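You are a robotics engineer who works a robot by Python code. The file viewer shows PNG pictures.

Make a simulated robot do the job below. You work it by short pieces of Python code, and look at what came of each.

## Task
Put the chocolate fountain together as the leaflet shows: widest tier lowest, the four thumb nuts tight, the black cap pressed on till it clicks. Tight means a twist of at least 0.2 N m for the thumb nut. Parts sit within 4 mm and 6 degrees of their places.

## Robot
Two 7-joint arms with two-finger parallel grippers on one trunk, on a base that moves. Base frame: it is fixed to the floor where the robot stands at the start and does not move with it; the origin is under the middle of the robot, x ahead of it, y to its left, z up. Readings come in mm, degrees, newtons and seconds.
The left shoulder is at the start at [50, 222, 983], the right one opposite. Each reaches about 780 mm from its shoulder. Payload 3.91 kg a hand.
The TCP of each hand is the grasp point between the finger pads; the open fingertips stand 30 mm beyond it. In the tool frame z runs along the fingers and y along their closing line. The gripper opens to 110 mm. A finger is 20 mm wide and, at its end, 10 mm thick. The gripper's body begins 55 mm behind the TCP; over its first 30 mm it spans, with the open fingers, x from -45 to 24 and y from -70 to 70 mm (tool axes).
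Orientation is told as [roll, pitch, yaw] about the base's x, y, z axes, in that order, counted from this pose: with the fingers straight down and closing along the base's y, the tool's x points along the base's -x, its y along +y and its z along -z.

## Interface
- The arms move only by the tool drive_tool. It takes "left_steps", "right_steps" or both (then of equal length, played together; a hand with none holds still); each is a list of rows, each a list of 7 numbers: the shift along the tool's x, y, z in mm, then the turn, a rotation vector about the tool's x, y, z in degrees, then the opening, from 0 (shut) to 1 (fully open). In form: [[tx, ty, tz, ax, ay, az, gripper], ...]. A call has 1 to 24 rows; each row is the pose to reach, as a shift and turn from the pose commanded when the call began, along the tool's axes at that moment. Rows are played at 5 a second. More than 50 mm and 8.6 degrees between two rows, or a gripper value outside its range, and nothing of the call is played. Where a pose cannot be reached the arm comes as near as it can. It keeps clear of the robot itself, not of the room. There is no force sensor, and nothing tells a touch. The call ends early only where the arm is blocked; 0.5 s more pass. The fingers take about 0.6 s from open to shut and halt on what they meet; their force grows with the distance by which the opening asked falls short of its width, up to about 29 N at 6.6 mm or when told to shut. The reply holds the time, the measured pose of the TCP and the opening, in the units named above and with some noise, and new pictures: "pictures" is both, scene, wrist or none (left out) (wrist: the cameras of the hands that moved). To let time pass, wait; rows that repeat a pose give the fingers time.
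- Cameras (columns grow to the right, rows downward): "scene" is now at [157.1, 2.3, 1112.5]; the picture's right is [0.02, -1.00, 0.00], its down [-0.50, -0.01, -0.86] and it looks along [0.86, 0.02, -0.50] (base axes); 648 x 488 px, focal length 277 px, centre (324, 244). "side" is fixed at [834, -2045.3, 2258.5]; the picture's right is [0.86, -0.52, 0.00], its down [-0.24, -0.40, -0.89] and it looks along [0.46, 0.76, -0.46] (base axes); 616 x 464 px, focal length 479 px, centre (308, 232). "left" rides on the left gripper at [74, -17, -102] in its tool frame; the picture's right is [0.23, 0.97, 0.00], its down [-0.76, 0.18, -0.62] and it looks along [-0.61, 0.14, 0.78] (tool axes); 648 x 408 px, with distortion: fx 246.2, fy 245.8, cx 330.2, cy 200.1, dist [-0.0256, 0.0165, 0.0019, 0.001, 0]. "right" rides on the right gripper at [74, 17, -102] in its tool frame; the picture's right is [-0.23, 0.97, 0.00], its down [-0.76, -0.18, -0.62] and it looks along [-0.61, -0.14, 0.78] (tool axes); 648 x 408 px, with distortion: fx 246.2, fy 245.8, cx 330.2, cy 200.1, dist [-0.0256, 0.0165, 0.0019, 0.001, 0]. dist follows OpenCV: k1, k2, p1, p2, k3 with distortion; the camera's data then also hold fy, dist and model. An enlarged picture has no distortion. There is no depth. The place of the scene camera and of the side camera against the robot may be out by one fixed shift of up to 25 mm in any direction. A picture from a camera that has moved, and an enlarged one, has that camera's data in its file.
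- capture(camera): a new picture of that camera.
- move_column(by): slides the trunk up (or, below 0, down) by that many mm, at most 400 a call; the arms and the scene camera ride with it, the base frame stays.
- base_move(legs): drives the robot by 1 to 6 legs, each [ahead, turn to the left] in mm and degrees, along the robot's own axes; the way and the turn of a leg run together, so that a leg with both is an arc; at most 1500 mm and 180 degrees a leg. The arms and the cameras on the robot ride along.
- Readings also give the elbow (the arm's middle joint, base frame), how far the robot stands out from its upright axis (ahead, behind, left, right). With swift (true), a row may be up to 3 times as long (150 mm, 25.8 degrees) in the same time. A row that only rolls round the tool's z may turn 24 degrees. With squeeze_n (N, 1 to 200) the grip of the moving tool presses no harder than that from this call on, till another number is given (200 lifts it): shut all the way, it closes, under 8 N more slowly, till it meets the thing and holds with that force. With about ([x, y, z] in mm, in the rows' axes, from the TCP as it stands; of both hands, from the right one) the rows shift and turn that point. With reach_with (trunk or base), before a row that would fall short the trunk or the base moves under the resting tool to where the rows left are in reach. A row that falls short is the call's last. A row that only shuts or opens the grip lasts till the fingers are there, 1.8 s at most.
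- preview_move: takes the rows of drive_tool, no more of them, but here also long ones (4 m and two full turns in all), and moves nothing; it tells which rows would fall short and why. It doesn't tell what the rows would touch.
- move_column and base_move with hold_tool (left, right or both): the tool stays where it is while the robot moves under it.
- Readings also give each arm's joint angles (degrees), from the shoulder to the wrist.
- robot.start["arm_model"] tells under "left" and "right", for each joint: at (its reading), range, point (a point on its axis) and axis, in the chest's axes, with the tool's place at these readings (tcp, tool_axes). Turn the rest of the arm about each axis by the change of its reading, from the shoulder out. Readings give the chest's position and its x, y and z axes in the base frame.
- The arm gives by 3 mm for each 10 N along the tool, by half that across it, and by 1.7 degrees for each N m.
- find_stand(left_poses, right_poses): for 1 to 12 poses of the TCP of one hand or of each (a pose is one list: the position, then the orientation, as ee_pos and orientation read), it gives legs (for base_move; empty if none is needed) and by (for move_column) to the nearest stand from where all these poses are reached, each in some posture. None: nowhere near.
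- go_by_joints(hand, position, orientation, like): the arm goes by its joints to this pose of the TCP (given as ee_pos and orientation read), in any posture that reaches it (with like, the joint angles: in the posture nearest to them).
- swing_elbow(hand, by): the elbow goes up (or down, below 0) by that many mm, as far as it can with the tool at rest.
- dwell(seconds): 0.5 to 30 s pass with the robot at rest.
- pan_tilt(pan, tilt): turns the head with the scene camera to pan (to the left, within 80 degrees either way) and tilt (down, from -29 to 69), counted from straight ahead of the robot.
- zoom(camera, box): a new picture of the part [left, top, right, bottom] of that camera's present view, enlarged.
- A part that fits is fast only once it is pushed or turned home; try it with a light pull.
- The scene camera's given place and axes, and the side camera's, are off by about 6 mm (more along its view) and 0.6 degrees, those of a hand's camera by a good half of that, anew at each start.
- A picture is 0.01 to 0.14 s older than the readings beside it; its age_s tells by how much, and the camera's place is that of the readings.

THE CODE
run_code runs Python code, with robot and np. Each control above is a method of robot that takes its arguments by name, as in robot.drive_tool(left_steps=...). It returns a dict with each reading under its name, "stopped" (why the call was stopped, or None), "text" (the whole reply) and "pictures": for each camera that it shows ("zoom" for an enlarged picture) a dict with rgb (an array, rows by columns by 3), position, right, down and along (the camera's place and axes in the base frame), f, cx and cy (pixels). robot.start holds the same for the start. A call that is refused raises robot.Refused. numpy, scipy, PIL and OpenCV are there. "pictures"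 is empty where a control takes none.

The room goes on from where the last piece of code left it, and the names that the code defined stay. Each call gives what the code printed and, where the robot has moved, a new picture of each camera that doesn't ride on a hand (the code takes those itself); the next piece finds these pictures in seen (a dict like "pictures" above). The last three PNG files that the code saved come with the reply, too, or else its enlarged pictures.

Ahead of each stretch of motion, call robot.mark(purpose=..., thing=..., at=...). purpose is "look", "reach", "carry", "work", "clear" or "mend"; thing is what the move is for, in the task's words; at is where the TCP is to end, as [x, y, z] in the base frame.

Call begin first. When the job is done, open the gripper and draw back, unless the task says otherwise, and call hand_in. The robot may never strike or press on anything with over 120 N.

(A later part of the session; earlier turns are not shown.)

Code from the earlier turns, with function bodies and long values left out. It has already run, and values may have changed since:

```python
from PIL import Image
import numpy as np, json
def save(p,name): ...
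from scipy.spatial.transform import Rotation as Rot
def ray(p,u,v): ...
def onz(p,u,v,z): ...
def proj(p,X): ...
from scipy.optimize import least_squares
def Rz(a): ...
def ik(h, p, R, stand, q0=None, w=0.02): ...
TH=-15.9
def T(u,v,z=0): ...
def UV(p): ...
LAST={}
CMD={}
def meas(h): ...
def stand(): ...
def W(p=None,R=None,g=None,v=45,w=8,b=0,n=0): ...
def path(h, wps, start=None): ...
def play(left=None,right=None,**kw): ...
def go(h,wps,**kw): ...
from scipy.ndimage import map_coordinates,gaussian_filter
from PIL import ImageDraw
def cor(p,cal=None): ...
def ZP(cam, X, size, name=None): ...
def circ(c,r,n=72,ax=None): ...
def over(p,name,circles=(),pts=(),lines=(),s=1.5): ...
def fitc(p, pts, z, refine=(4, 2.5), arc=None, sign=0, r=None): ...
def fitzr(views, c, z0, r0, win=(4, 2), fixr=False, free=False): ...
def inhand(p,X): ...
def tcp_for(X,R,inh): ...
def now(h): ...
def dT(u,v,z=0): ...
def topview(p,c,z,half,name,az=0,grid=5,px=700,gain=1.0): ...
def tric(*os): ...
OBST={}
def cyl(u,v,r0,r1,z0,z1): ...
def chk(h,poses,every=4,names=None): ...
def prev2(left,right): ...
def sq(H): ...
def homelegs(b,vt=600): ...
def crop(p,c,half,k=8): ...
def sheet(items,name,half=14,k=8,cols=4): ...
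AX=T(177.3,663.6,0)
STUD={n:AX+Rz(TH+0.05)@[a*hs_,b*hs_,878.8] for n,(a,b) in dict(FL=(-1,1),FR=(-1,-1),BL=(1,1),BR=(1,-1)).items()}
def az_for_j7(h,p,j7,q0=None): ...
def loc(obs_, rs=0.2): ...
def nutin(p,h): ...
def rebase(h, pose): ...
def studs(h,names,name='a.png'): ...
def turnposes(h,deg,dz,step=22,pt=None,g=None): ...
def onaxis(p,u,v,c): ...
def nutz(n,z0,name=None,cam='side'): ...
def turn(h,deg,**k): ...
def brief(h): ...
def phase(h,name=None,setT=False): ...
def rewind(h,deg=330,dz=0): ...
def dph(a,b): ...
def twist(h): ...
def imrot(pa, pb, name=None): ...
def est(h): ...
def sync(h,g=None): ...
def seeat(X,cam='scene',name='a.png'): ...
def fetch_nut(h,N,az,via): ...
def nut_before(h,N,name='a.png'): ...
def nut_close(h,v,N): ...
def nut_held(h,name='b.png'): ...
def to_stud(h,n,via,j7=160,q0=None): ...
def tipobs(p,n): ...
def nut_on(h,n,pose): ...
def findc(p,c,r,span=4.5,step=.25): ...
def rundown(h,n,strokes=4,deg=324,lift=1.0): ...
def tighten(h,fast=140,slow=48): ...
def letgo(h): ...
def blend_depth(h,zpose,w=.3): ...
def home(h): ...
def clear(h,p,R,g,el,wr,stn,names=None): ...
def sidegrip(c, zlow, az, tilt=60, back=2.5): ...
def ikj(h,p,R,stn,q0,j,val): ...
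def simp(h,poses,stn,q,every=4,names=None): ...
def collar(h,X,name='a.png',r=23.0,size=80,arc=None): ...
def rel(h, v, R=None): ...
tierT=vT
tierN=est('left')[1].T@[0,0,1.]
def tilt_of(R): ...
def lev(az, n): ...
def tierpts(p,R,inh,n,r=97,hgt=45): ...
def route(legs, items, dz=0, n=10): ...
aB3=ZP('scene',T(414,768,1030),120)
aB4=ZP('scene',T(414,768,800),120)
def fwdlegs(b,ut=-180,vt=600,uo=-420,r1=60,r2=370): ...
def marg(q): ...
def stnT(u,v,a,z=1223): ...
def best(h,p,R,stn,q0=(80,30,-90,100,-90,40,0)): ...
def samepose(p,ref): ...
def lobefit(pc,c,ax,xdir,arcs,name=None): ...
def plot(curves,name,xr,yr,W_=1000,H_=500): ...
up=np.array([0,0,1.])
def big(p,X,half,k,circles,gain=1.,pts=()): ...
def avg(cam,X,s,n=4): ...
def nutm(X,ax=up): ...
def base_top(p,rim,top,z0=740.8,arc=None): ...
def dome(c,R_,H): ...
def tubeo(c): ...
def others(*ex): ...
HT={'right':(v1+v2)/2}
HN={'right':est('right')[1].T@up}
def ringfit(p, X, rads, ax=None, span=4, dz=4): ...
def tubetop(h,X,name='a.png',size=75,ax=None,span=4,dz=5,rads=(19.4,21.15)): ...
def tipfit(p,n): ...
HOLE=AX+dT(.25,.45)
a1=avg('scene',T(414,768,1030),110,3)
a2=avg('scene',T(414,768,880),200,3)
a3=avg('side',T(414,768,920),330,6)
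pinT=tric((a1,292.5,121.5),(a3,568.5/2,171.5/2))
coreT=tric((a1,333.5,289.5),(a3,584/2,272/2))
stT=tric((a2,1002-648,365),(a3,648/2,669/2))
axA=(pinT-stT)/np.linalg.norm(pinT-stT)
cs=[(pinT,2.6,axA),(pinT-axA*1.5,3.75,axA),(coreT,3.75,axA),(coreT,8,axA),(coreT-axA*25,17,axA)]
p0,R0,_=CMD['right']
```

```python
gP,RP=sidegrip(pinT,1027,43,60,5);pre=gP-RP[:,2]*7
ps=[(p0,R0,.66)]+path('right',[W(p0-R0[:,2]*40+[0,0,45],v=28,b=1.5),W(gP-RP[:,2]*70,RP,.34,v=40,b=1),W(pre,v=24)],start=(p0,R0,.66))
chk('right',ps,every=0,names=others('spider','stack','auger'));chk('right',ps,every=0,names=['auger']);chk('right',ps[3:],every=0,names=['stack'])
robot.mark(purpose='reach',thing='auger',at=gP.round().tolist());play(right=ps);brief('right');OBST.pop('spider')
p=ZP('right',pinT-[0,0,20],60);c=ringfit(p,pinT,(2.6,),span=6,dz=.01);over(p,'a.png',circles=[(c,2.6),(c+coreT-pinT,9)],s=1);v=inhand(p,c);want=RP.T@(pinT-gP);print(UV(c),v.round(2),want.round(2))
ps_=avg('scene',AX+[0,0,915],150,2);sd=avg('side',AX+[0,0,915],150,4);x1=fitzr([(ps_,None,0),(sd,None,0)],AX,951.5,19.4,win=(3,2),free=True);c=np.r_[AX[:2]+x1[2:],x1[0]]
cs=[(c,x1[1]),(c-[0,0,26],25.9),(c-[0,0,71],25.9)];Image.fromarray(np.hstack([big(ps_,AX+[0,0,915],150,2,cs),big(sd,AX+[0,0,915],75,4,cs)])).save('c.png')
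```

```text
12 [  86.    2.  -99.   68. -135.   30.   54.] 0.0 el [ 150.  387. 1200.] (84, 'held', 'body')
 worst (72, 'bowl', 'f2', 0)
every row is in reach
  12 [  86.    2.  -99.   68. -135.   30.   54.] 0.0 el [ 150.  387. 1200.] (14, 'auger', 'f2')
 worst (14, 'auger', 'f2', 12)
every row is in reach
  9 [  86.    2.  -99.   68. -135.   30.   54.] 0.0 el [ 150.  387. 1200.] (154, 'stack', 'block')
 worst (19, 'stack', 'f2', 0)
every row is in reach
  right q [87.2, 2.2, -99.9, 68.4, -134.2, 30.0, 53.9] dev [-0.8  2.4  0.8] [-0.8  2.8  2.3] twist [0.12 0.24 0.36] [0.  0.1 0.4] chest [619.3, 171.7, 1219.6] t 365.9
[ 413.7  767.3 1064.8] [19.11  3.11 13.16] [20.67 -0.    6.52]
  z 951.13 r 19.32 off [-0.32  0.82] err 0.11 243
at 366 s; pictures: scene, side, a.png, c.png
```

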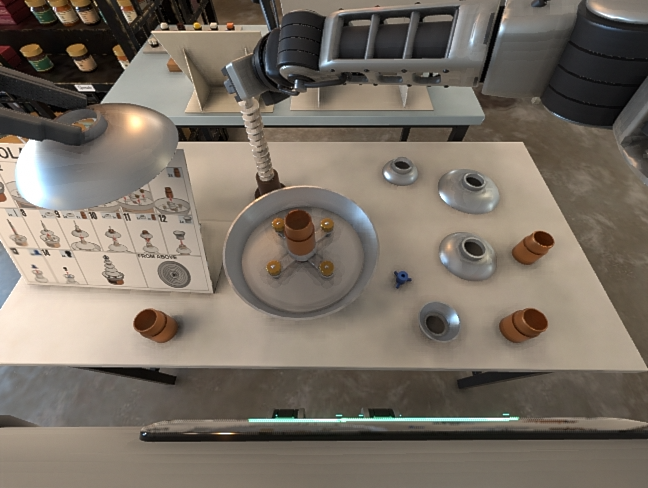

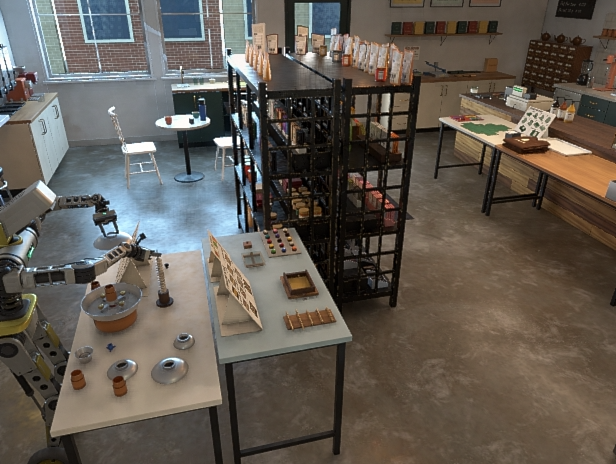

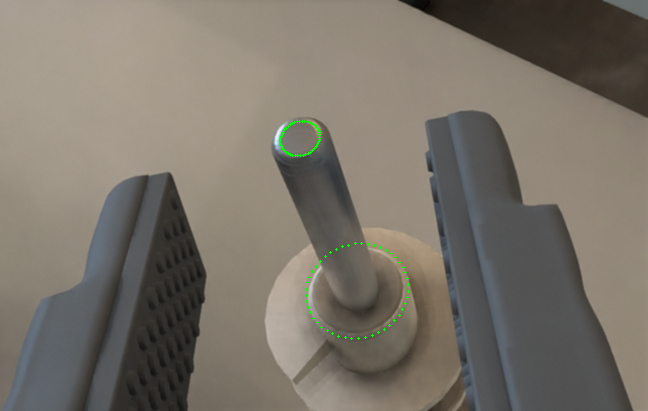

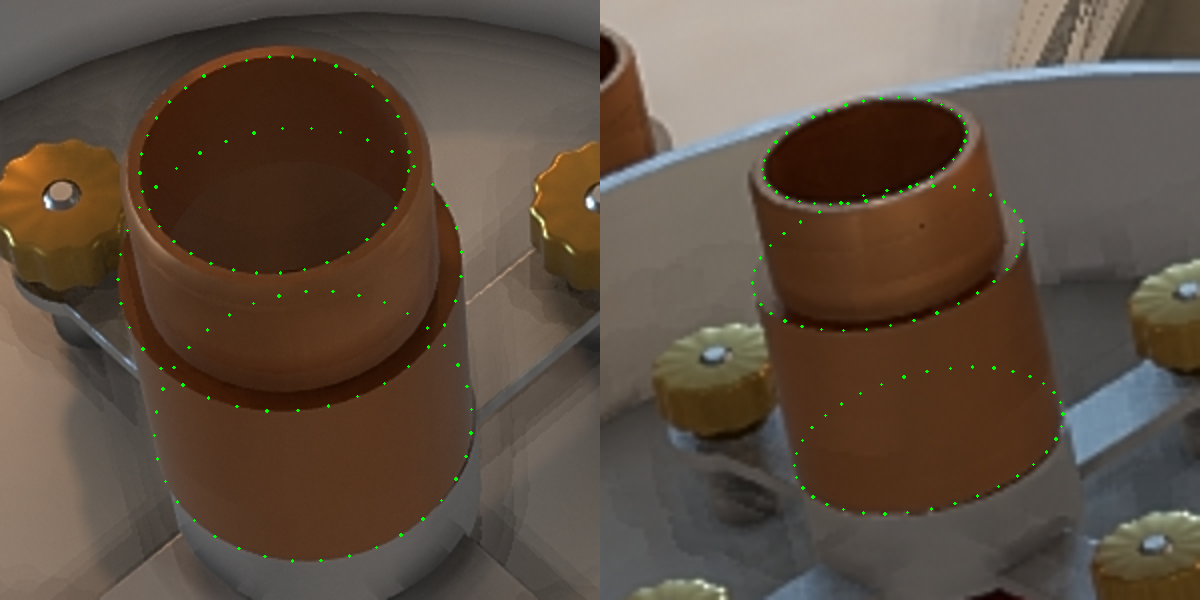

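```python
ST1=c.copy();p_,R_,g=CMD['right'];p2=p_+R_@(v-want)
play(right=[(p2,R_,.28),(p2,R_,.2),(p2,R_,0)]);brief('right');print(LAST['right_width'])
a_,R2=now('right');p=ZP('right',a_+R2@want-[0,0,20],60);c=ringfit(p,a_+R2@want,(2.75,),span=3,dz=.01);over(p,'a.png',circles=[(c,2.6),(c+coreT-pinT,9)],s=1);v=inhand(p,c);print(UV(c),v.round(2));ag0=p
HT['right']=v;HN['right']=est('right')[1].T@up
if abs(v[1])<1 and 5<LAST['right_width']<9:
    robot.mark(purpose='carry',thing='auger',at=(p2+[0,0,115]).round().tolist())
    go('right',[W(p2+[0,0,12],v=6,b=.5),W(p2+[0,0,70],v=16,b=.5),W(p2+[0,0,115],v=23)]);brief('right')
    b1=avg('scene',T(413.5,768,880),90,4);b2=avg('side',T(413.5,768,880),90,6);save(b1,'b.png');save(b2,'c.png')
```

```text
right q [86.7, 1.6, -100.2, 66.4, -133.3, 28.7, 52.7] dev [-2.2  2.3  1.2] [-1.9  0.   1.9] twist [0.13 0.14 0.37] [0.  0.  0.3] chest [619.1, 171.5, 1219.6] t 367.0
7.0
[ 412.9  766.9 1065.6] [21.17  0.19  6.8 ]
  right q [99.3, 2.3, -96.4, 67.8, -114.2, 35.3, 41.7] dev [-1.2  1.9 -0.3] [-1.2  0.3  1.5] twist [0.17 0.2  0.36] [-0.   0.1  0.2] chest [618.8, 171.6, 1220.9] t 369.1
at 369 s; pictures: scene, side, a.png, b.png, c.png
```

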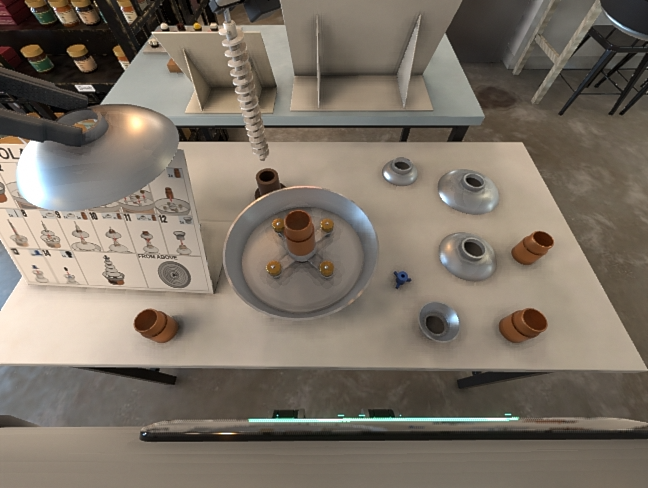

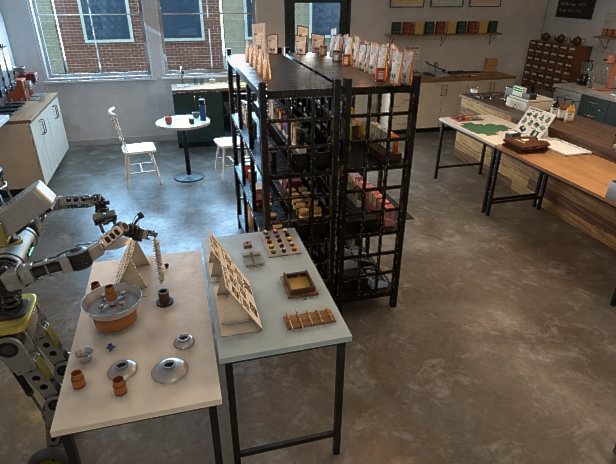

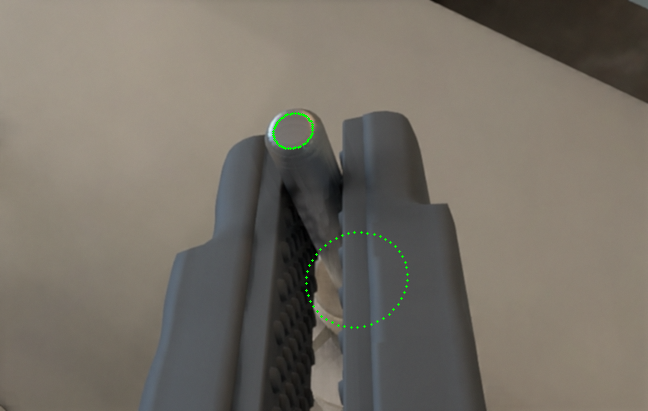

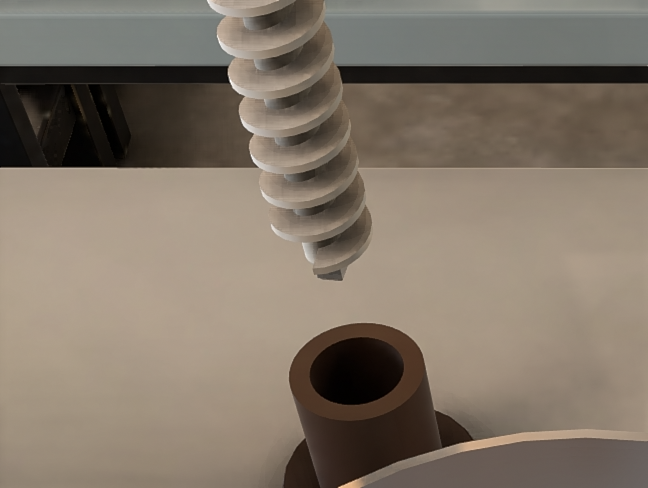

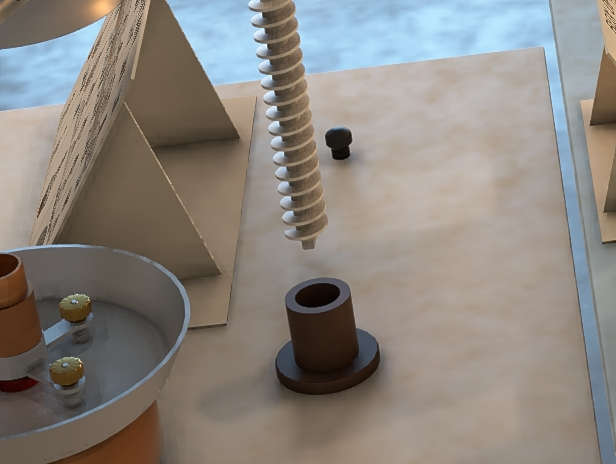

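```python
b1=avg('scene',T(413.5,768,880),90,8);b2=avg('side',T(413.5,768,880),90,10)
def cropk(p,c,half,k,gain=1.,off=0):
    u,v=int(c[0]),int(c[1]);return np.array(Image.fromarray(np.clip((p['rgb']-float(off))*gain,0,255).astype(np.uint8)).crop((u-half,v-half,u+half,v+half)).resize((2*half*k,)*2,Image.BICUBIC))
Image.fromarray(np.hstack([cropk(b1,(330,262),30,10,1.8,50),cropk(b2,(308,240),15,20,1.8,50)])).save('a.png')
a_,R2=now('right');p=ZP('right',a_+R2@want-[0,0,20],60);c=ringfit(p,a_+R2@HT['right'],(2.75,),span=2,dz=.01);print(UV(c),inhand(p,c).round(2));save(p,'b.png')
```

```text
[ 413.8  766.9 1179.1] [21.17  0.04  6.75]
at 369 s; pictures: a.png, b.png
```

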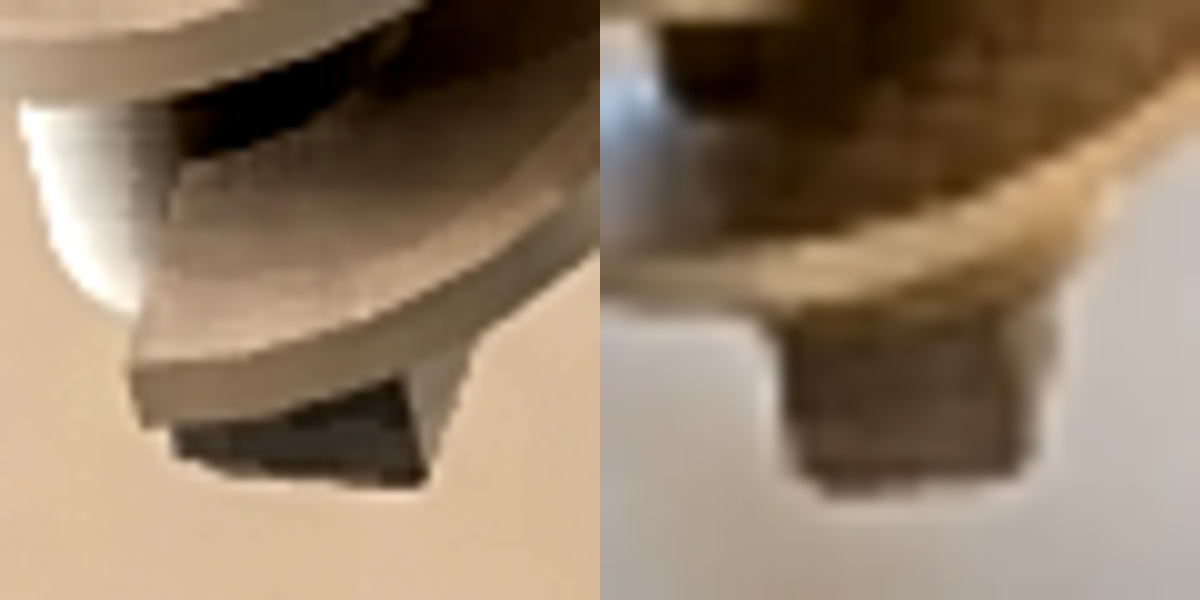

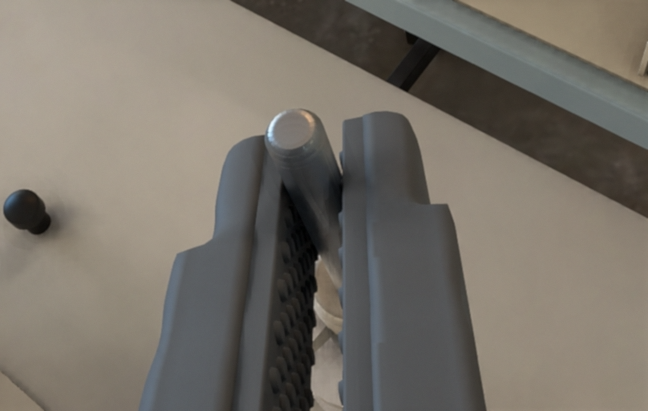

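```python
S1=lambda x,y:(300+x/10,232+y/10);S2=lambda x,y:(293+(x-600)/20,225+y/20)
cn=tric((b1,*S1(429,480)),(b2,*S2(792,478)));z=cn[2]
def azim(A,B): d=Rz(TH).T@(B-A);return round(np.degrees(np.arctan2(d[1],d[0])),1),round(np.linalg.norm(d),1)
c1,c2=cor(b1),cor(b2)
print('near edge',azim(onz(c1,*S1(425,490),z-1),onz(c1,*S1(225,478),z-1)),azim(cn,onz(c1,*S1(175,455),z)),'right edge',azim(onz(c1,*S1(429,480),z),onz(c1,*S1(473,345),z)))
print('side edge',azim(onz(c2,*S2(820,498),z-1),onz(c2,*S2(1020,480),z-1)))
print('flight start',azim(onz(c1,*S1(183,160),z+17),onz(c1,*S1(131,370),z+17)))
print('flight end',azim(onz(cor(ag0),331,332,1006),onz(cor(ag0),312,350,1006)),azim(onz(cor(a1),333,322,1007),onz(cor(a1),325,343,1007)))
topview(b1,T(413.5,768),z,16,'a.png',gain=1.5)
```

```text
tri [407.3 762.4 867.5] [0.3, 0.3]
near edge (np.float64(85.3), np.float64(7.8)) (np.float64(80.2), np.float64(10.3)) right edge (np.float64(-5.9), np.float64(7.6))
side edge (np.float64(-5.0), np.float64(8.4))
flight start (np.float64(177.8), np.float64(11.4))
flight end (np.float64(169.8), np.float64(4.8)) (np.float64(176.3), np.float64(11.2))
at 369 s; pictures: a.png
```

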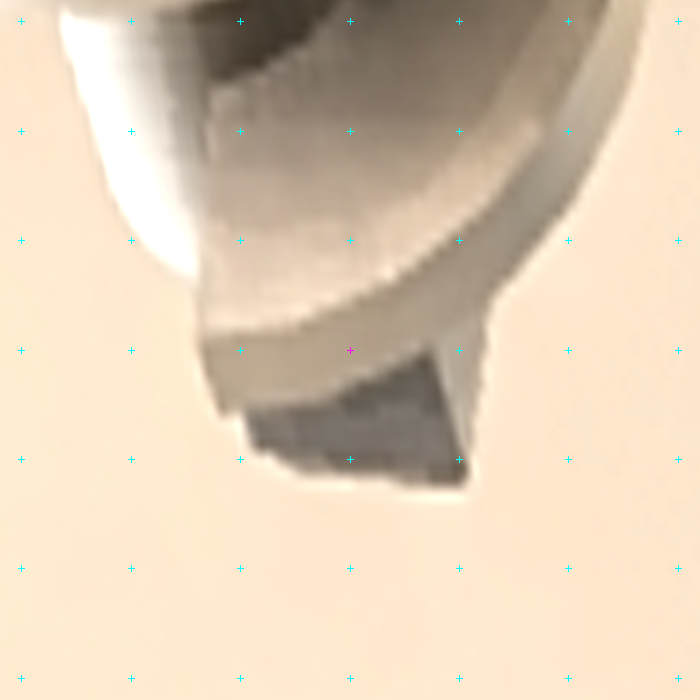

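```python
AL=313.5;p0,R0,_=CMD['right'];Rq=Rz(5.5)@R0;e=tcp_for([*ST1[:2],962+AL],Rq,HT['right'])-(est('right')[0]-p0)
ps=path('right',[W(p0+[0,0,105]+dT(-60,-25),v=30,b=2),W(e+[0,0,18]+dT(25,11),Rq,v=30,b=1),W(e+[0,0,8],v=15,b=.5),W(e,v=8)])
chk('right',ps,every=3,names=others('auger'));print([(UV(p+R@(HT['right']-HN['right']*AL)).round()).tolist() for p,R,g in ps])
robot.mark(purpose='carry',thing='auger',at=(e-[0,0,100]).round().tolist());play(right=ps);brief('right')
OBST['auger']=cyl(413.3,768.1,28,28,752,813)
b1=avg('scene',np.r_[ST1[:2],965],70,6);b2=avg('side',np.r_[ST1[:2],965],70,8);save(b1,'a.png');Image.fromarray(cropk(b2,(308,232),50,8)).save('b.png')
```

```text
0 [ 102.    5.  -95.   73. -114.   38.   44.] 0.0 el [ 145.  375. 1282.] (151, 'held', 'body')
  3 [ 110.   11.  -91.   85. -111.   47.   48.] 0.0 el [ 132.  341. 1323.] (198, 'held', 'f2')
  6 [ 114.   21.  -88.  105. -111.   52.   56.] 0.0 el [ 114.  292. 1339.] (202, 'held', 'f2')
  9 [ 117.   29.  -84.  122. -110.   56.   63.] 0.0 el [  95.  251. 1346.] (215, 'held', 'f2')
  12 [ 117.   31.  -84.  129. -113.   58.   68.] 0.0 el [  91.  241. 1343.] (211, 'held', 'f2')
 worst (151, 'held', 'body', 0)
every row is in reach
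[[402.0, 759.0, 891.0], [387.0, 753.0, 917.0], [371.0, 746.0, 940.0], [352.0, 738.0, 957.0], [330.0, 728.0, 968.0], [304.0, 718.0, 974.0], [277.0, 706.0, 975.0], [249.0, 694.0, 977.0], [222.0, 682.0, 978.0], [200.0, 673.0, 977.0], [186.0, 666.0, 972.0], [179.0, 663.0, 967.0], [179.0, 663.0, 961.0]]
  right q [119.1, 31.0, -86.3, 128.5, -112.5, 56.0, 68.6] dev [-0.3  0.1  1.1] [-0.9  0.1  0.9] twist [0.03 0.35 0.11] [-0.1  0.3  0.3] chest [618.7, 171.7, 1221.3] t 372.1
at 372 s; pictures: scene, side, a.png, b.png
```

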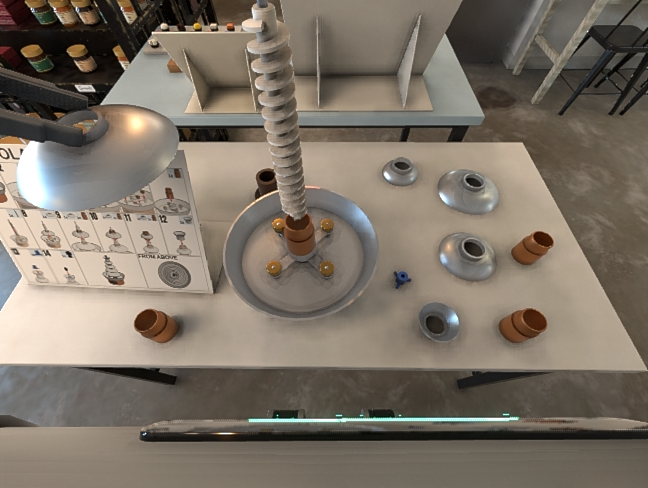

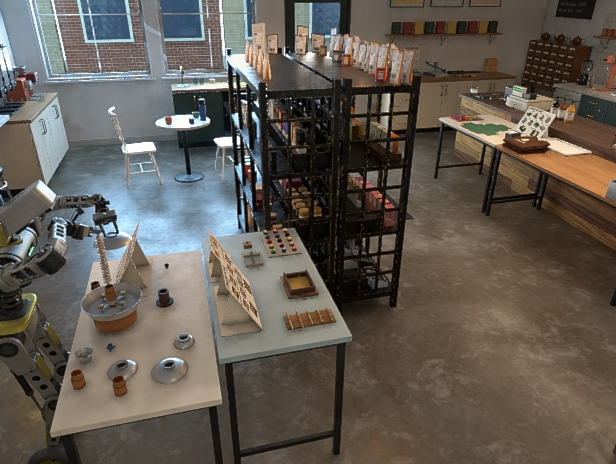

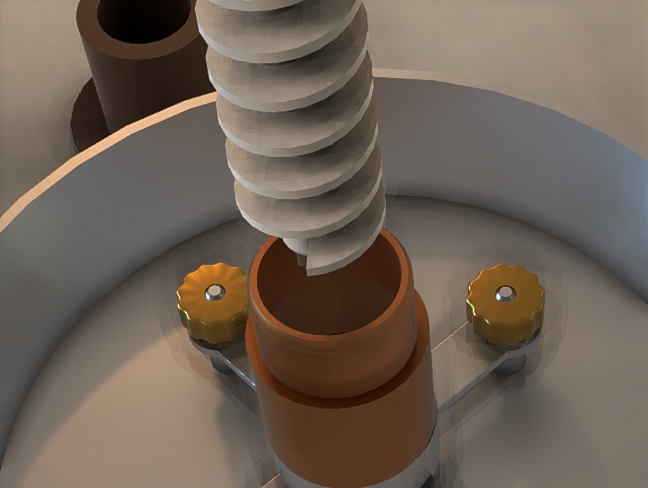

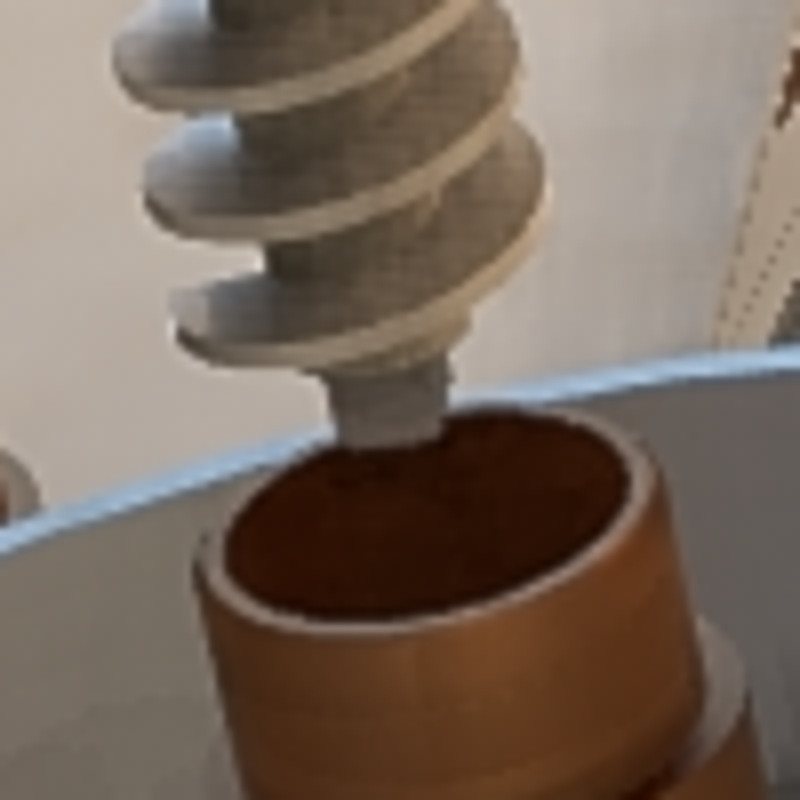

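```python
def reg(cam,names=('FL','FR','BL','BR'),show=None,pic=None):
    p=pic or avg(cam,AX+[0,0,880],150,4 if cam=='side' else 2);pc=cor(p);o=pc['position'];E=[];it=[]
    for n in names:
        c=ringfit(p,STUD[n],(2.07,) if cam=='scene' else (3.2,),span=2.5,dz=.01) if cam=='scene' else None
        if cam=='side':
            u,v=proj(pc,STUD[n])[0];im=p['rgb'][...,2].astype(float);i0,j0=int(v)-4,int(u)-5;sub=im[i0:i0+9,j0:j0+11];w=np.clip(sub-(sub.max()+np.median(sub))/2,0,None);J,I=np.meshgrid(np.arange(11),np.arange(9));uv=np.array([j0+(w*J).sum()/w.sum()+.5,i0+(w*I).sum()/w.sum()+.5])
            oo,d=ray(pc,*uv);c=oo+d*((STUD[n]-oo)@d)/(d@d)
        E.append(STUD[n]-c);it.append((p,*proj(pc,c)[0]))
    sh=np.mean(E,0);print('  reg',cam,(Rz(TH).T@sh).round(2),'spread',np.std(E,0).round(2))
    if show: sheet(it,show,half=14,k=8)
    def fix(q): q=dict(cor(q));q['position']=q['position']+sh;return q
    return fix
def frame(x):
    ax=Rz(TH)@np.array([x[3]/300,x[4]/300,1]);ax/=np.linalg.norm(ax);Q=Rot.align_vectors([ax],[up])[0].as_matrix()@Rz(TH);return T(x[0],x[1],x[2]),Q
def helix(x,th,lower):
    o,Q=frame(x);rf,P,t,z0,yaw=x[5:10];a=np.radians(th+180+yaw)
    return o+np.c_[rf*np.cos(a),rf*np.sin(a),z0+P*th/360-lower*t]@Q.T
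def fitaug(views,x,free,zr=(0,3000),wins=(5,3,2),name=None):
    x=np.array(x,float);TH_=np.arange(10,16*360-10,8.)
    for win in wins:
        D=[]
        for p,lim in views:
            im=gaussian_filter(p['rgb'].astype(float).sum(2),.8);H,Wd=im.shape;vd=UV(p['position'])[:2]-x[:2];va=np.degrees(np.arctan2(vd[1],vd[0]));da=(TH_+180+x[9]-va+180)%360-180;th=TH_[abs(da)<92]
            mm=np.linalg.norm(p['position']-T(*x[:3]))/p['f'];w=max(win*.22/mm,1.2)
            X=helix(x,th,1);uv=proj(p,X);tg=proj(p,helix(x,th+1,1))-uv;nn=np.c_[-tg[:,1],tg[:,0]];nn/=np.linalg.norm(nn,axis=1)[:,None];s=np.arange(-w,w+.01,.25)
            ok=(X[:,2]>lim[0])&(X[:,2]<lim[1])&(uv.min(1)>8)&(uv[:,0]<Wd-8)&(uv[:,1]<H-8);T_,U,N_=[],[],[]
            for t_,a,m in zip(th[ok],uv[ok],nn[ok]):
                q=a+s[:,None]*m;g=abs(np.gradient(map_coordinates(im,[q[:,1]-.5,q[:,0]-.5],order=3,prefilter=False)));i=np.argmax(g)
                if 0<i<len(s)-1 and g[i]>1.2: T_.append(t_);U.append(a+s[i]*m);N_.append(m)
            if T_: D.append((p,np.array(T_),np.array(U),np.array(N_),mm))
        def f(y):
            z=x.copy();z[free]=y;return np.concatenate([((proj(p,helix(z,t_,1))-U)*N_).sum(1)*mm for p,t_,U,N_,mm in D])
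        s_=least_squares(f,x[free],loss='cauchy',f_scale=.2);x[free]=s_.x
    print('  aug',x.round(2),'med',np.median(abs(s_.fun)).round(2),[len(d[1]) for d in D])
    if name:
        ims=[]
        for p,t_,U,N_,mm in D:
            k=1.5 if mm<.5 else 3;im=Image.fromarray(p['rgb']).resize((int(p['rgb'].shape[1]*k),int(p['rgb'].shape[0]*k)),Image.BICUBIC);d=ImageDraw.Draw(im);uv=proj(p,helix(x,t_,1))*k
            for u,v in uv: d.point([u,v],fill=(0,255,0));d.point([u+1,v],fill=(0,255,0))
            c=uv.mean(0);ims.append(np.array(im.crop((int(c[0])-200,int(c[1])-366,int(c[0])+200,int(c[1])+366))))
        Image.fromarray(np.hstack(ims)).save(name)
    return x
fs_=reg('scene',show='b.png');fd_=reg('side',show='c.png')
V=[(fs_(avg('scene',np.r_[AX[:2],z],80,2)),(z-70,z+70)) for z in(1010,1140)]+[(fd_(avg('side',np.r_[AX[:2],1060],330,8)),(970,1230))]
# phase: flight start, lower edge
x0=np.array([177,664,962,0,0,17.5,15,3.5,17,0]);best_=None
im=V[0][0]
c1=fs_(b1);print(UV(onz(c1,308,275.5,975)),UV(onz(c1,308,275.5,973)),UV(onz(c1,308,275.5,977)))
xa=fitaug(V,x0,[0,1,3,4,5,6,8],wins=(10,6,3,2),name='a.png')
```

```text
reg scene [-0.67  0.02 -0.41] spread [0.04 0.23 0.06]
  reg side [-0.27  0.05  0.15] spread [0.4  0.16 0.2 ]
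[158.3 666.3 975. ] [159.7 666.6 973. ] [156.8 666.  977. ]
  aug [1.7517e+02 6.6560e+02 9.6200e+02 7.1000e-01 9.2000e-01 1.8450e+01
 1.4980e+01 3.5000e+00 1.8450e+01 0.0000e+00] med 0.09 [150, 122, 249]
at 372 s; pictures: b.png, c.png, a.png
```

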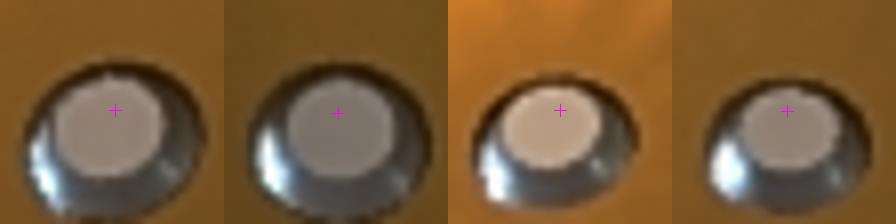

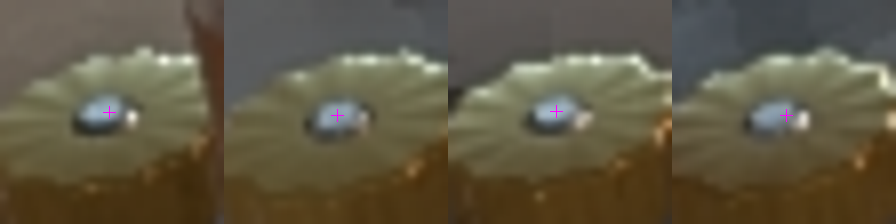

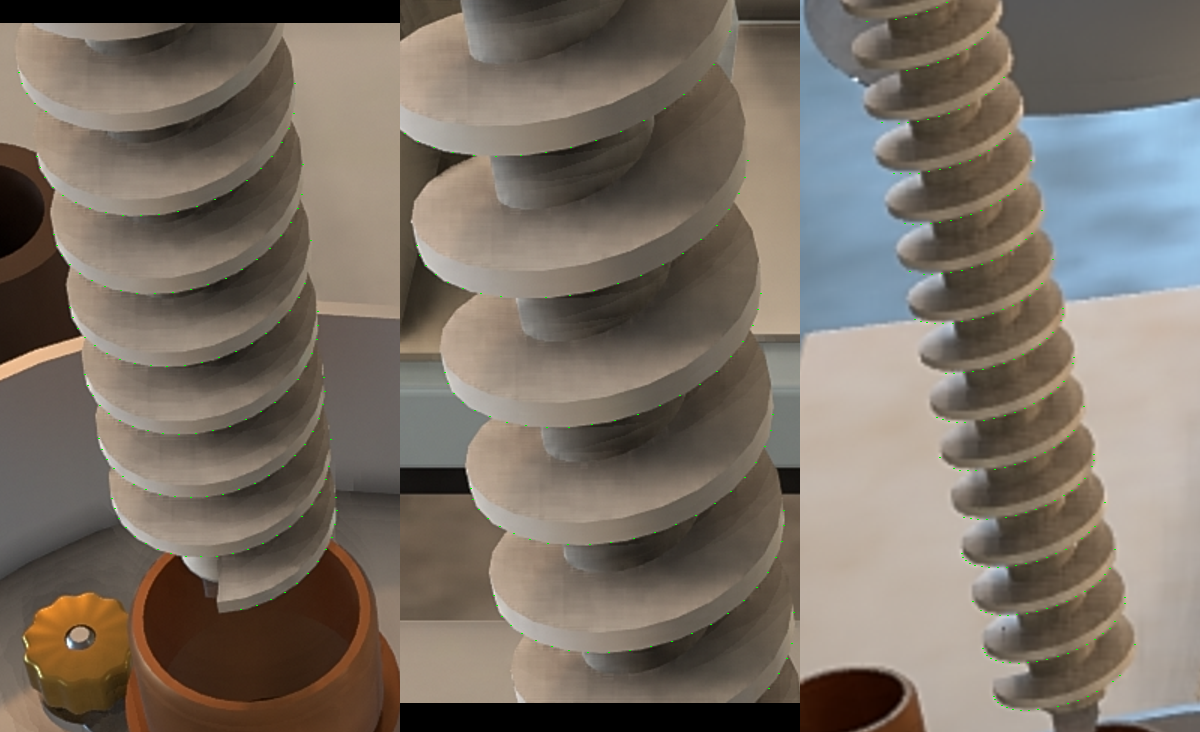

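```python
def regc(cam,c,r=19.35,arc=None,name=None,size=70,n=None,sign=0):
    p=avg(cam,c,size,n or(6 if cam=='side' else 2));pc=cor(p);c1,r1,e=fitc(p,proj(pc,circ(c,r,16)),c[2],refine=(4,2.5,1.5) if cam=='scene' else (2,1.5,1.2),arc=arc,r=r,sign=sign);d=(c-pc['position']);d/=np.linalg.norm(d);sh=c-c1;sh=sh-d*(sh@d)
    print('  reg',cam,(Rz(TH).T@sh).round(2),'err',round(e,2))
    if name: Image.fromarray(big(p,c,100 if cam=='scene' else 35,3 if cam=='scene' else 9,[(c1,r)])).save(name)
    def fix(q): q=dict(cor(q));q['position']=q['position']+sh;return q
    return fix
fs_=regc('scene',ST1,arc=[(340,215)],name='b.png',sign=1);fd_=regc('side',ST1,arc=[(320,215)],name='c.png',sign=1)
V=[(fs_(avg('scene',np.r_[AX[:2],z],80,2)),(z-70,z+70)) for z in(1010,1140)]+[(fd_(avg('side',np.r_[AX[:2],1060],330,8)),(970,1230))]
np.set_printoptions(suppress=True,linewidth=160)
xa=fitaug(V,xa,[0,1,3,4,5,6,8],wins=(3,2));xs=fitaug(V[:2],xa,[0,1,3,4,8],wins=(2,));xd=fitaug(V[2:],xa,[0,3,8],wins=(2,));print(UV(ST1),UV(HOLE))
o,Q=frame(xa);a_,R2=est('right');print('pin top by fit',UV(o+Q[:,2]*AL),'by hand',UV(a_+R2@HT['right']))
c1=fs_(b1);X=onz(c1,308,275.7,962+xa[8]-3.5);print('flight start',azim(o,np.r_[X[:2],o[2]]))
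c2=fd_(b2);print('square in side',[onaxis(c2,258+x/8,182+y/8,o) for x,y in((390,447),)])
def sqpts(x,z,yaw,s=5): o,Q=frame(x);return [o+Q@Rz(yaw)@[a*s,b*s,z] for a,b in((1,1),(1,-1),(-1,-1),(-1,1))]
Image.fromarray(np.hstack([big(c2,o,25,12,[],pts=sqpts(xa,1,0)),big(c1,o,50,6,[],pts=sqpts(xa,1,0),gain=1.5)])).save('a.png')
```

```text
reg scene [0.01 0.09 0.02] err 0.03
  reg side [-0.19 -0.11 -0.12] err 0.2
  aug [176.   665.7  962.     1.06   0.94  18.39  15.     3.5   18.31   0.  ] med 0.08 [148, 104, 321]
  aug [176.06 665.72 962.     0.86   0.9   18.39  15.     3.5   18.38   0.  ] med 0.05 [151, 123]
  aug [175.72 665.7  962.     1.39   0.94  18.39  15.     3.5   18.25   0.  ] med 0.05 [319]
[176.8 664.3 951.1] [177.5 664.    0. ]
pin top by fit [ 177.1  666.7 1275.5] by hand [ 177.7  663.5 1275.8]
flight start (np.float64(178.6), np.float64(18.2))
square in side [(np.float64(958.8), 1.58)]
at 372 s; pictures: b.png, c.png, a.png
```

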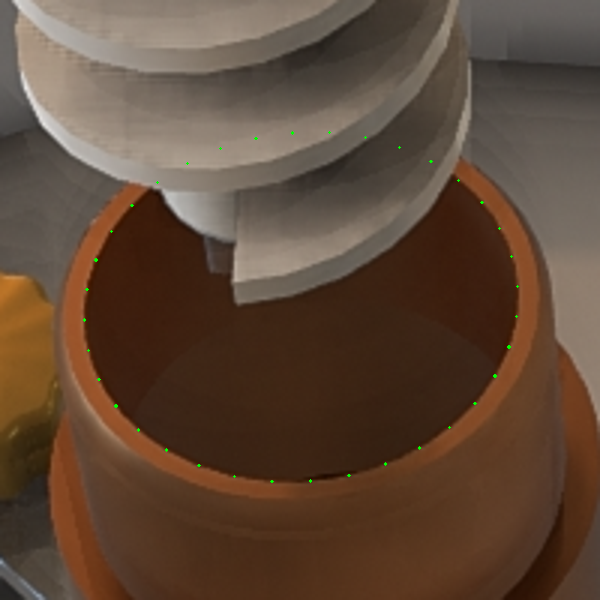

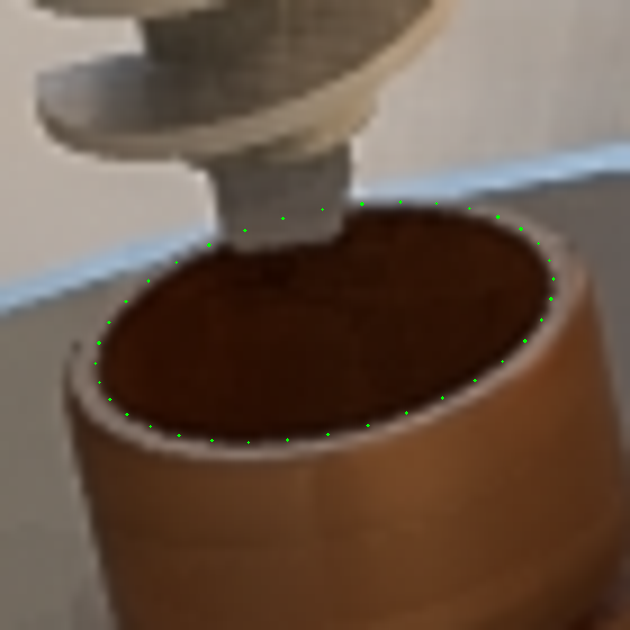

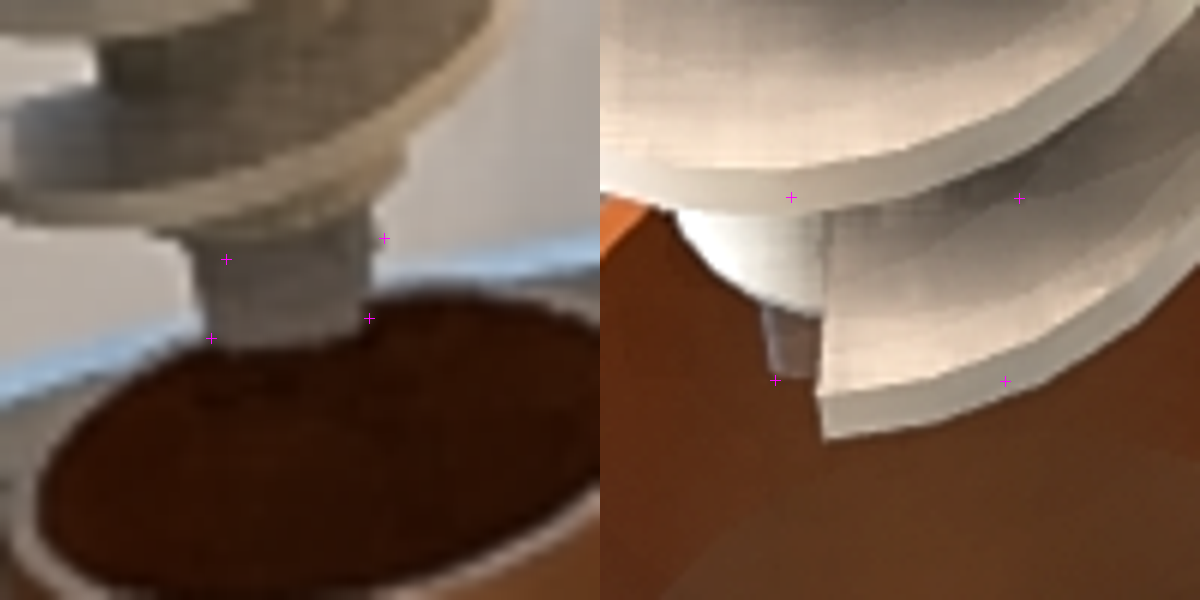

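```python
def aug_move(x,c,dyaw=0,lean=1.):
    # commanded pose that puts the auger's end at c, upright
    o,Q=frame(x);Rc=Rz(dyaw)@Rot.from_rotvec(lean*Rot.align_vectors([up],[Q[:,2]])[0].as_rotvec()).as_matrix();a_=o+Q[:,2]*AL-CMD['right'][1]@HT['right']
    return CMD['right'][0]+(np.array(c)+Rc@(a_-o)-a_),Rc@CMD['right'][1]
def aug_meas(x,dz,name='a.png',zs=(1005,1120)):
    fs_=regc('scene',ST1,21.15,arc=[(10,190)],sign=0,name='b.png');fd_=regc('side',ST1,19.35,arc=[(20,170)],sign=1,name='c.png');x=x.copy();x[2]+=dz
    V=[(fs_(avg('scene',np.r_[AX[:2],z],80,2)),(max(z-70,965),min(z+70,x[2]+245))) for z in zs]+[(fd_(avg('side',np.r_[AX[:2],1050],330,8)),(965,x[2]+245))]
    return fitaug(V,x,[0,1,2,3,4],wins=(8,5,3,2),name=name)
xa[9]=0;xa[0]-=.1;p1,R1=aug_move(xa,T(177.15,664.15,962),1.4);print((Rz(TH).T@(p1-CMD['right'][0])).round(2))
go('right',[W(p1-[0,0,8],R1,v=8,b=.5),W(p1-[0,0,22],v=9,b=.5),W(p1-[0,0,42],v=5)]);brief('right')
x0=xa.copy();x0[:2]=177.15,664.15;x0[3:5]=0;xb=aug_meas(x0,-42)
a_,R2=now('right');p=ZP('right',a_+R2@want-[0,0,20],60);c=ringfit(p,a_+R2@HT['right'],(2.75,),span=2,dz=.01);print(UV(c),inhand(p,c).round(2))
```

```text
[ 0.5  -2.75 -0.07]
  right q [113.5, 32.2, -90.4, 132.7, -123.2, 54.1, 72.4] dev [-1.7  2.   0.1] [-1.5  1.1 -0.1] twist [0.18 0.23 0.21] [0.1 0.  0.2] chest [618.8, 171.5, 1222.1] t 373.9
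  reg scene [-0.13 -0.18 -0.12] err 0.04
  reg side [-0.75  0.26  0.66] err 0.1
  aug [177.4  665.06 920.56  -2.17  -1.51  18.39  15.     3.5   18.31   0.  ] med 0.08 [163, 133, 219]
[ 176.1  662.5 1233. ] [21.21  0.11  6.8 ]
at 374 s; pictures: scene, side, b.png, c.png, a.png
```

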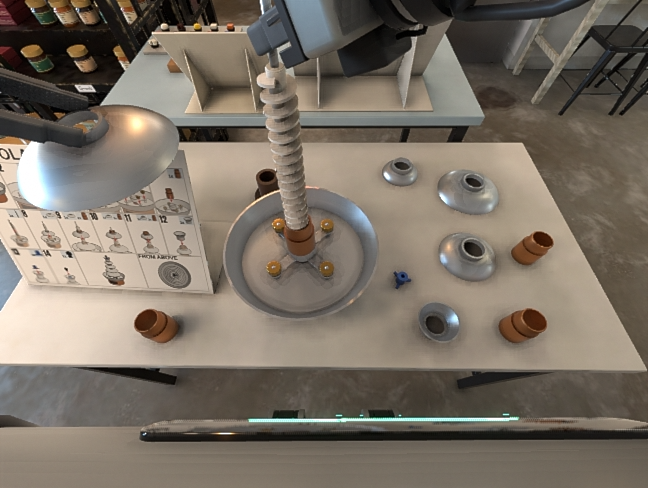

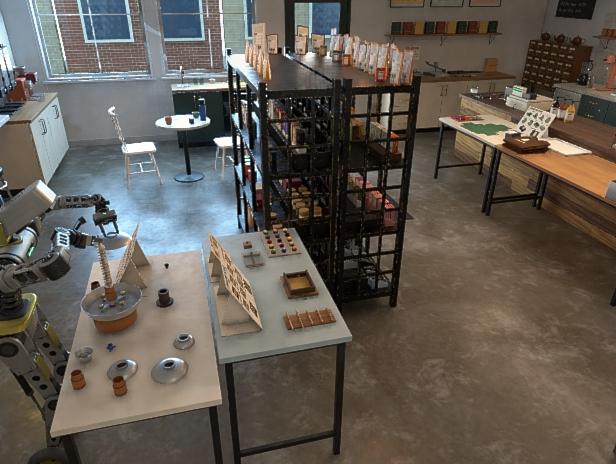

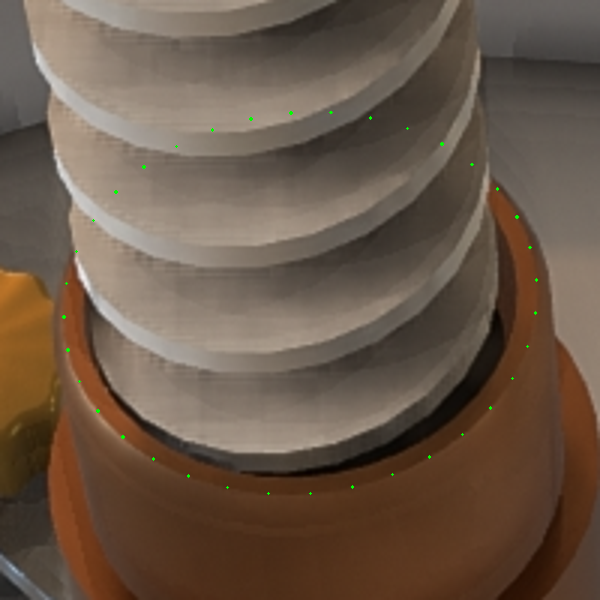

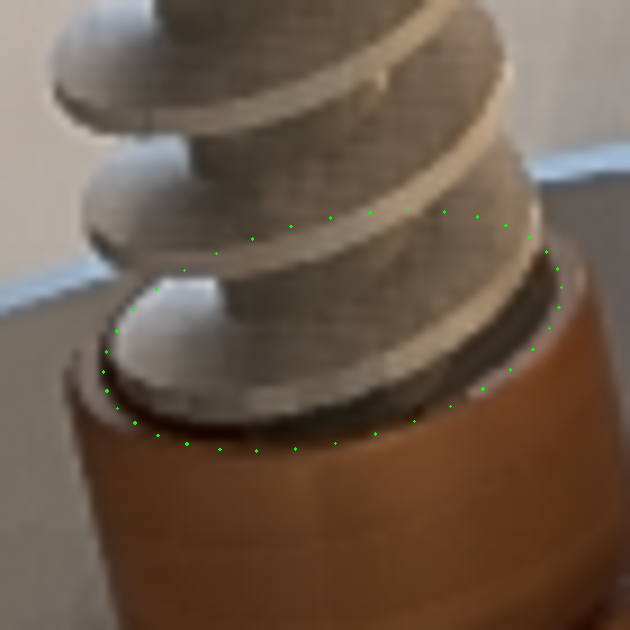

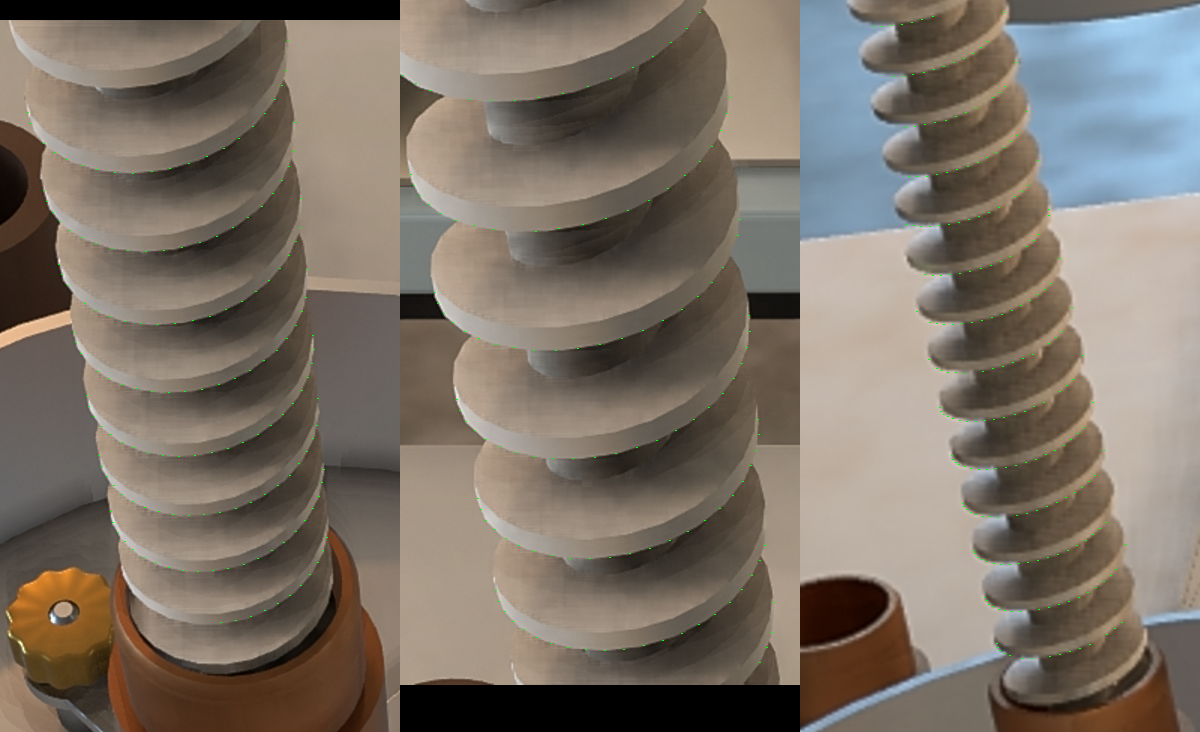

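```python
SIDESH=dT(-.15,-.1,-.1)
def fd_(q): q=dict(cor(q));q['position']=q['position']+SIDESH;return q
def aug_meas(x,dz,name='a.png',zs=(1005,1120)):
    fs_=regc('scene',ST1,21.15,arc=[(10,190)],sign=0,name='b.png');x=x.copy();x[2]+=dz
    V=[(fs_(avg('scene',np.r_[AX[:2],z],80,2)),(max(z-70,965),min(z+70,x[2]+245))) for z in zs]+[(fd_(avg('side',np.r_[AX[:2],1050],330,8)),(965,x[2]+245))]
    x=fitaug(V,x,[0,1,2,3,4],wins=(8,5,3,2),name=name);fitaug(V[:2],x,[0,1,2,3,4],wins=(2,));fitaug(V[2:],x,[0,2,3],wins=(2,));return x
xb=aug_meas(xb,0)
p1,R1=aug_move(xb,T(177.3,664.1,xb[2]),0,lean=.7);print((Rz(TH).T@(p1-CMD['right'][0])).round(2));dz=xb[2]-875
go('right',[W(p1-[0,0,9],R1,v=9,b=.5),W(p1-[0,0,dz-12],v=10,b=.5),W(p1-[0,0,dz],v=4)]);brief('right')
x0=xb.copy();x0[:2]=177.3,664.1;x0[3:5]*=.3;xc=aug_meas(x0,-dz,zs=(1000,1080))
a_,R2=now('right');p=ZP('right',a_+R2@want-[0,0,20],60);c=ringfit(p,a_+R2@HT['right'],(2.75,),span=2,dz=.01);print(UV(c),inhand(p,c).round(2))
```

```text
reg scene [-0.13 -0.18 -0.12] err 0.04
  aug [177.73 665.1  919.6   -0.89  -1.24  18.39  15.     3.5   18.31   0.  ] med 0.07 [162, 135, 265]
  aug [177.69 665.08 919.59  -0.89  -1.25  18.39  15.     3.5   18.31   0.  ] med 0.05 [162, 135]
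  aug [177.67 665.1  919.8   -0.21  -1.24  18.39  15.     3.5   18.31   0.  ] med 0.1 [265]
[ 0.2  -0.14  0.06]
  right q [106.4, 31.5, -93.4, 135.1, -134.1, 55.7, 75.8] dev [-1.7  1.4  0.8] [-1.2  1.8  0.5] twist [0.1  0.14 0.12] [-0.1  0.   0.1] chest [618.7, 171.5, 1222.1] t 375.7
  reg scene [-0.33  0.22 -0.22] err 0.02
  aug [176.73 663.76 875.39  -0.26   0.52  18.39  15.     3.5   18.31   0.  ] med 0.09 [153, 144, 208]
  aug [176.48 663.73 875.94  -0.73   0.39  18.39  15.     3.5   18.31   0.  ] med 0.05 [154, 144]
  aug [176.81 663.76 875.59   0.2    0.52  18.39  15.     3.5   18.31   0.  ] med 0.11 [207]
[ 176.4  661.9 1189.1] [21.09 -0.02  6.71]
at 376 s; pictures: scene, side, b.png, a.png
```

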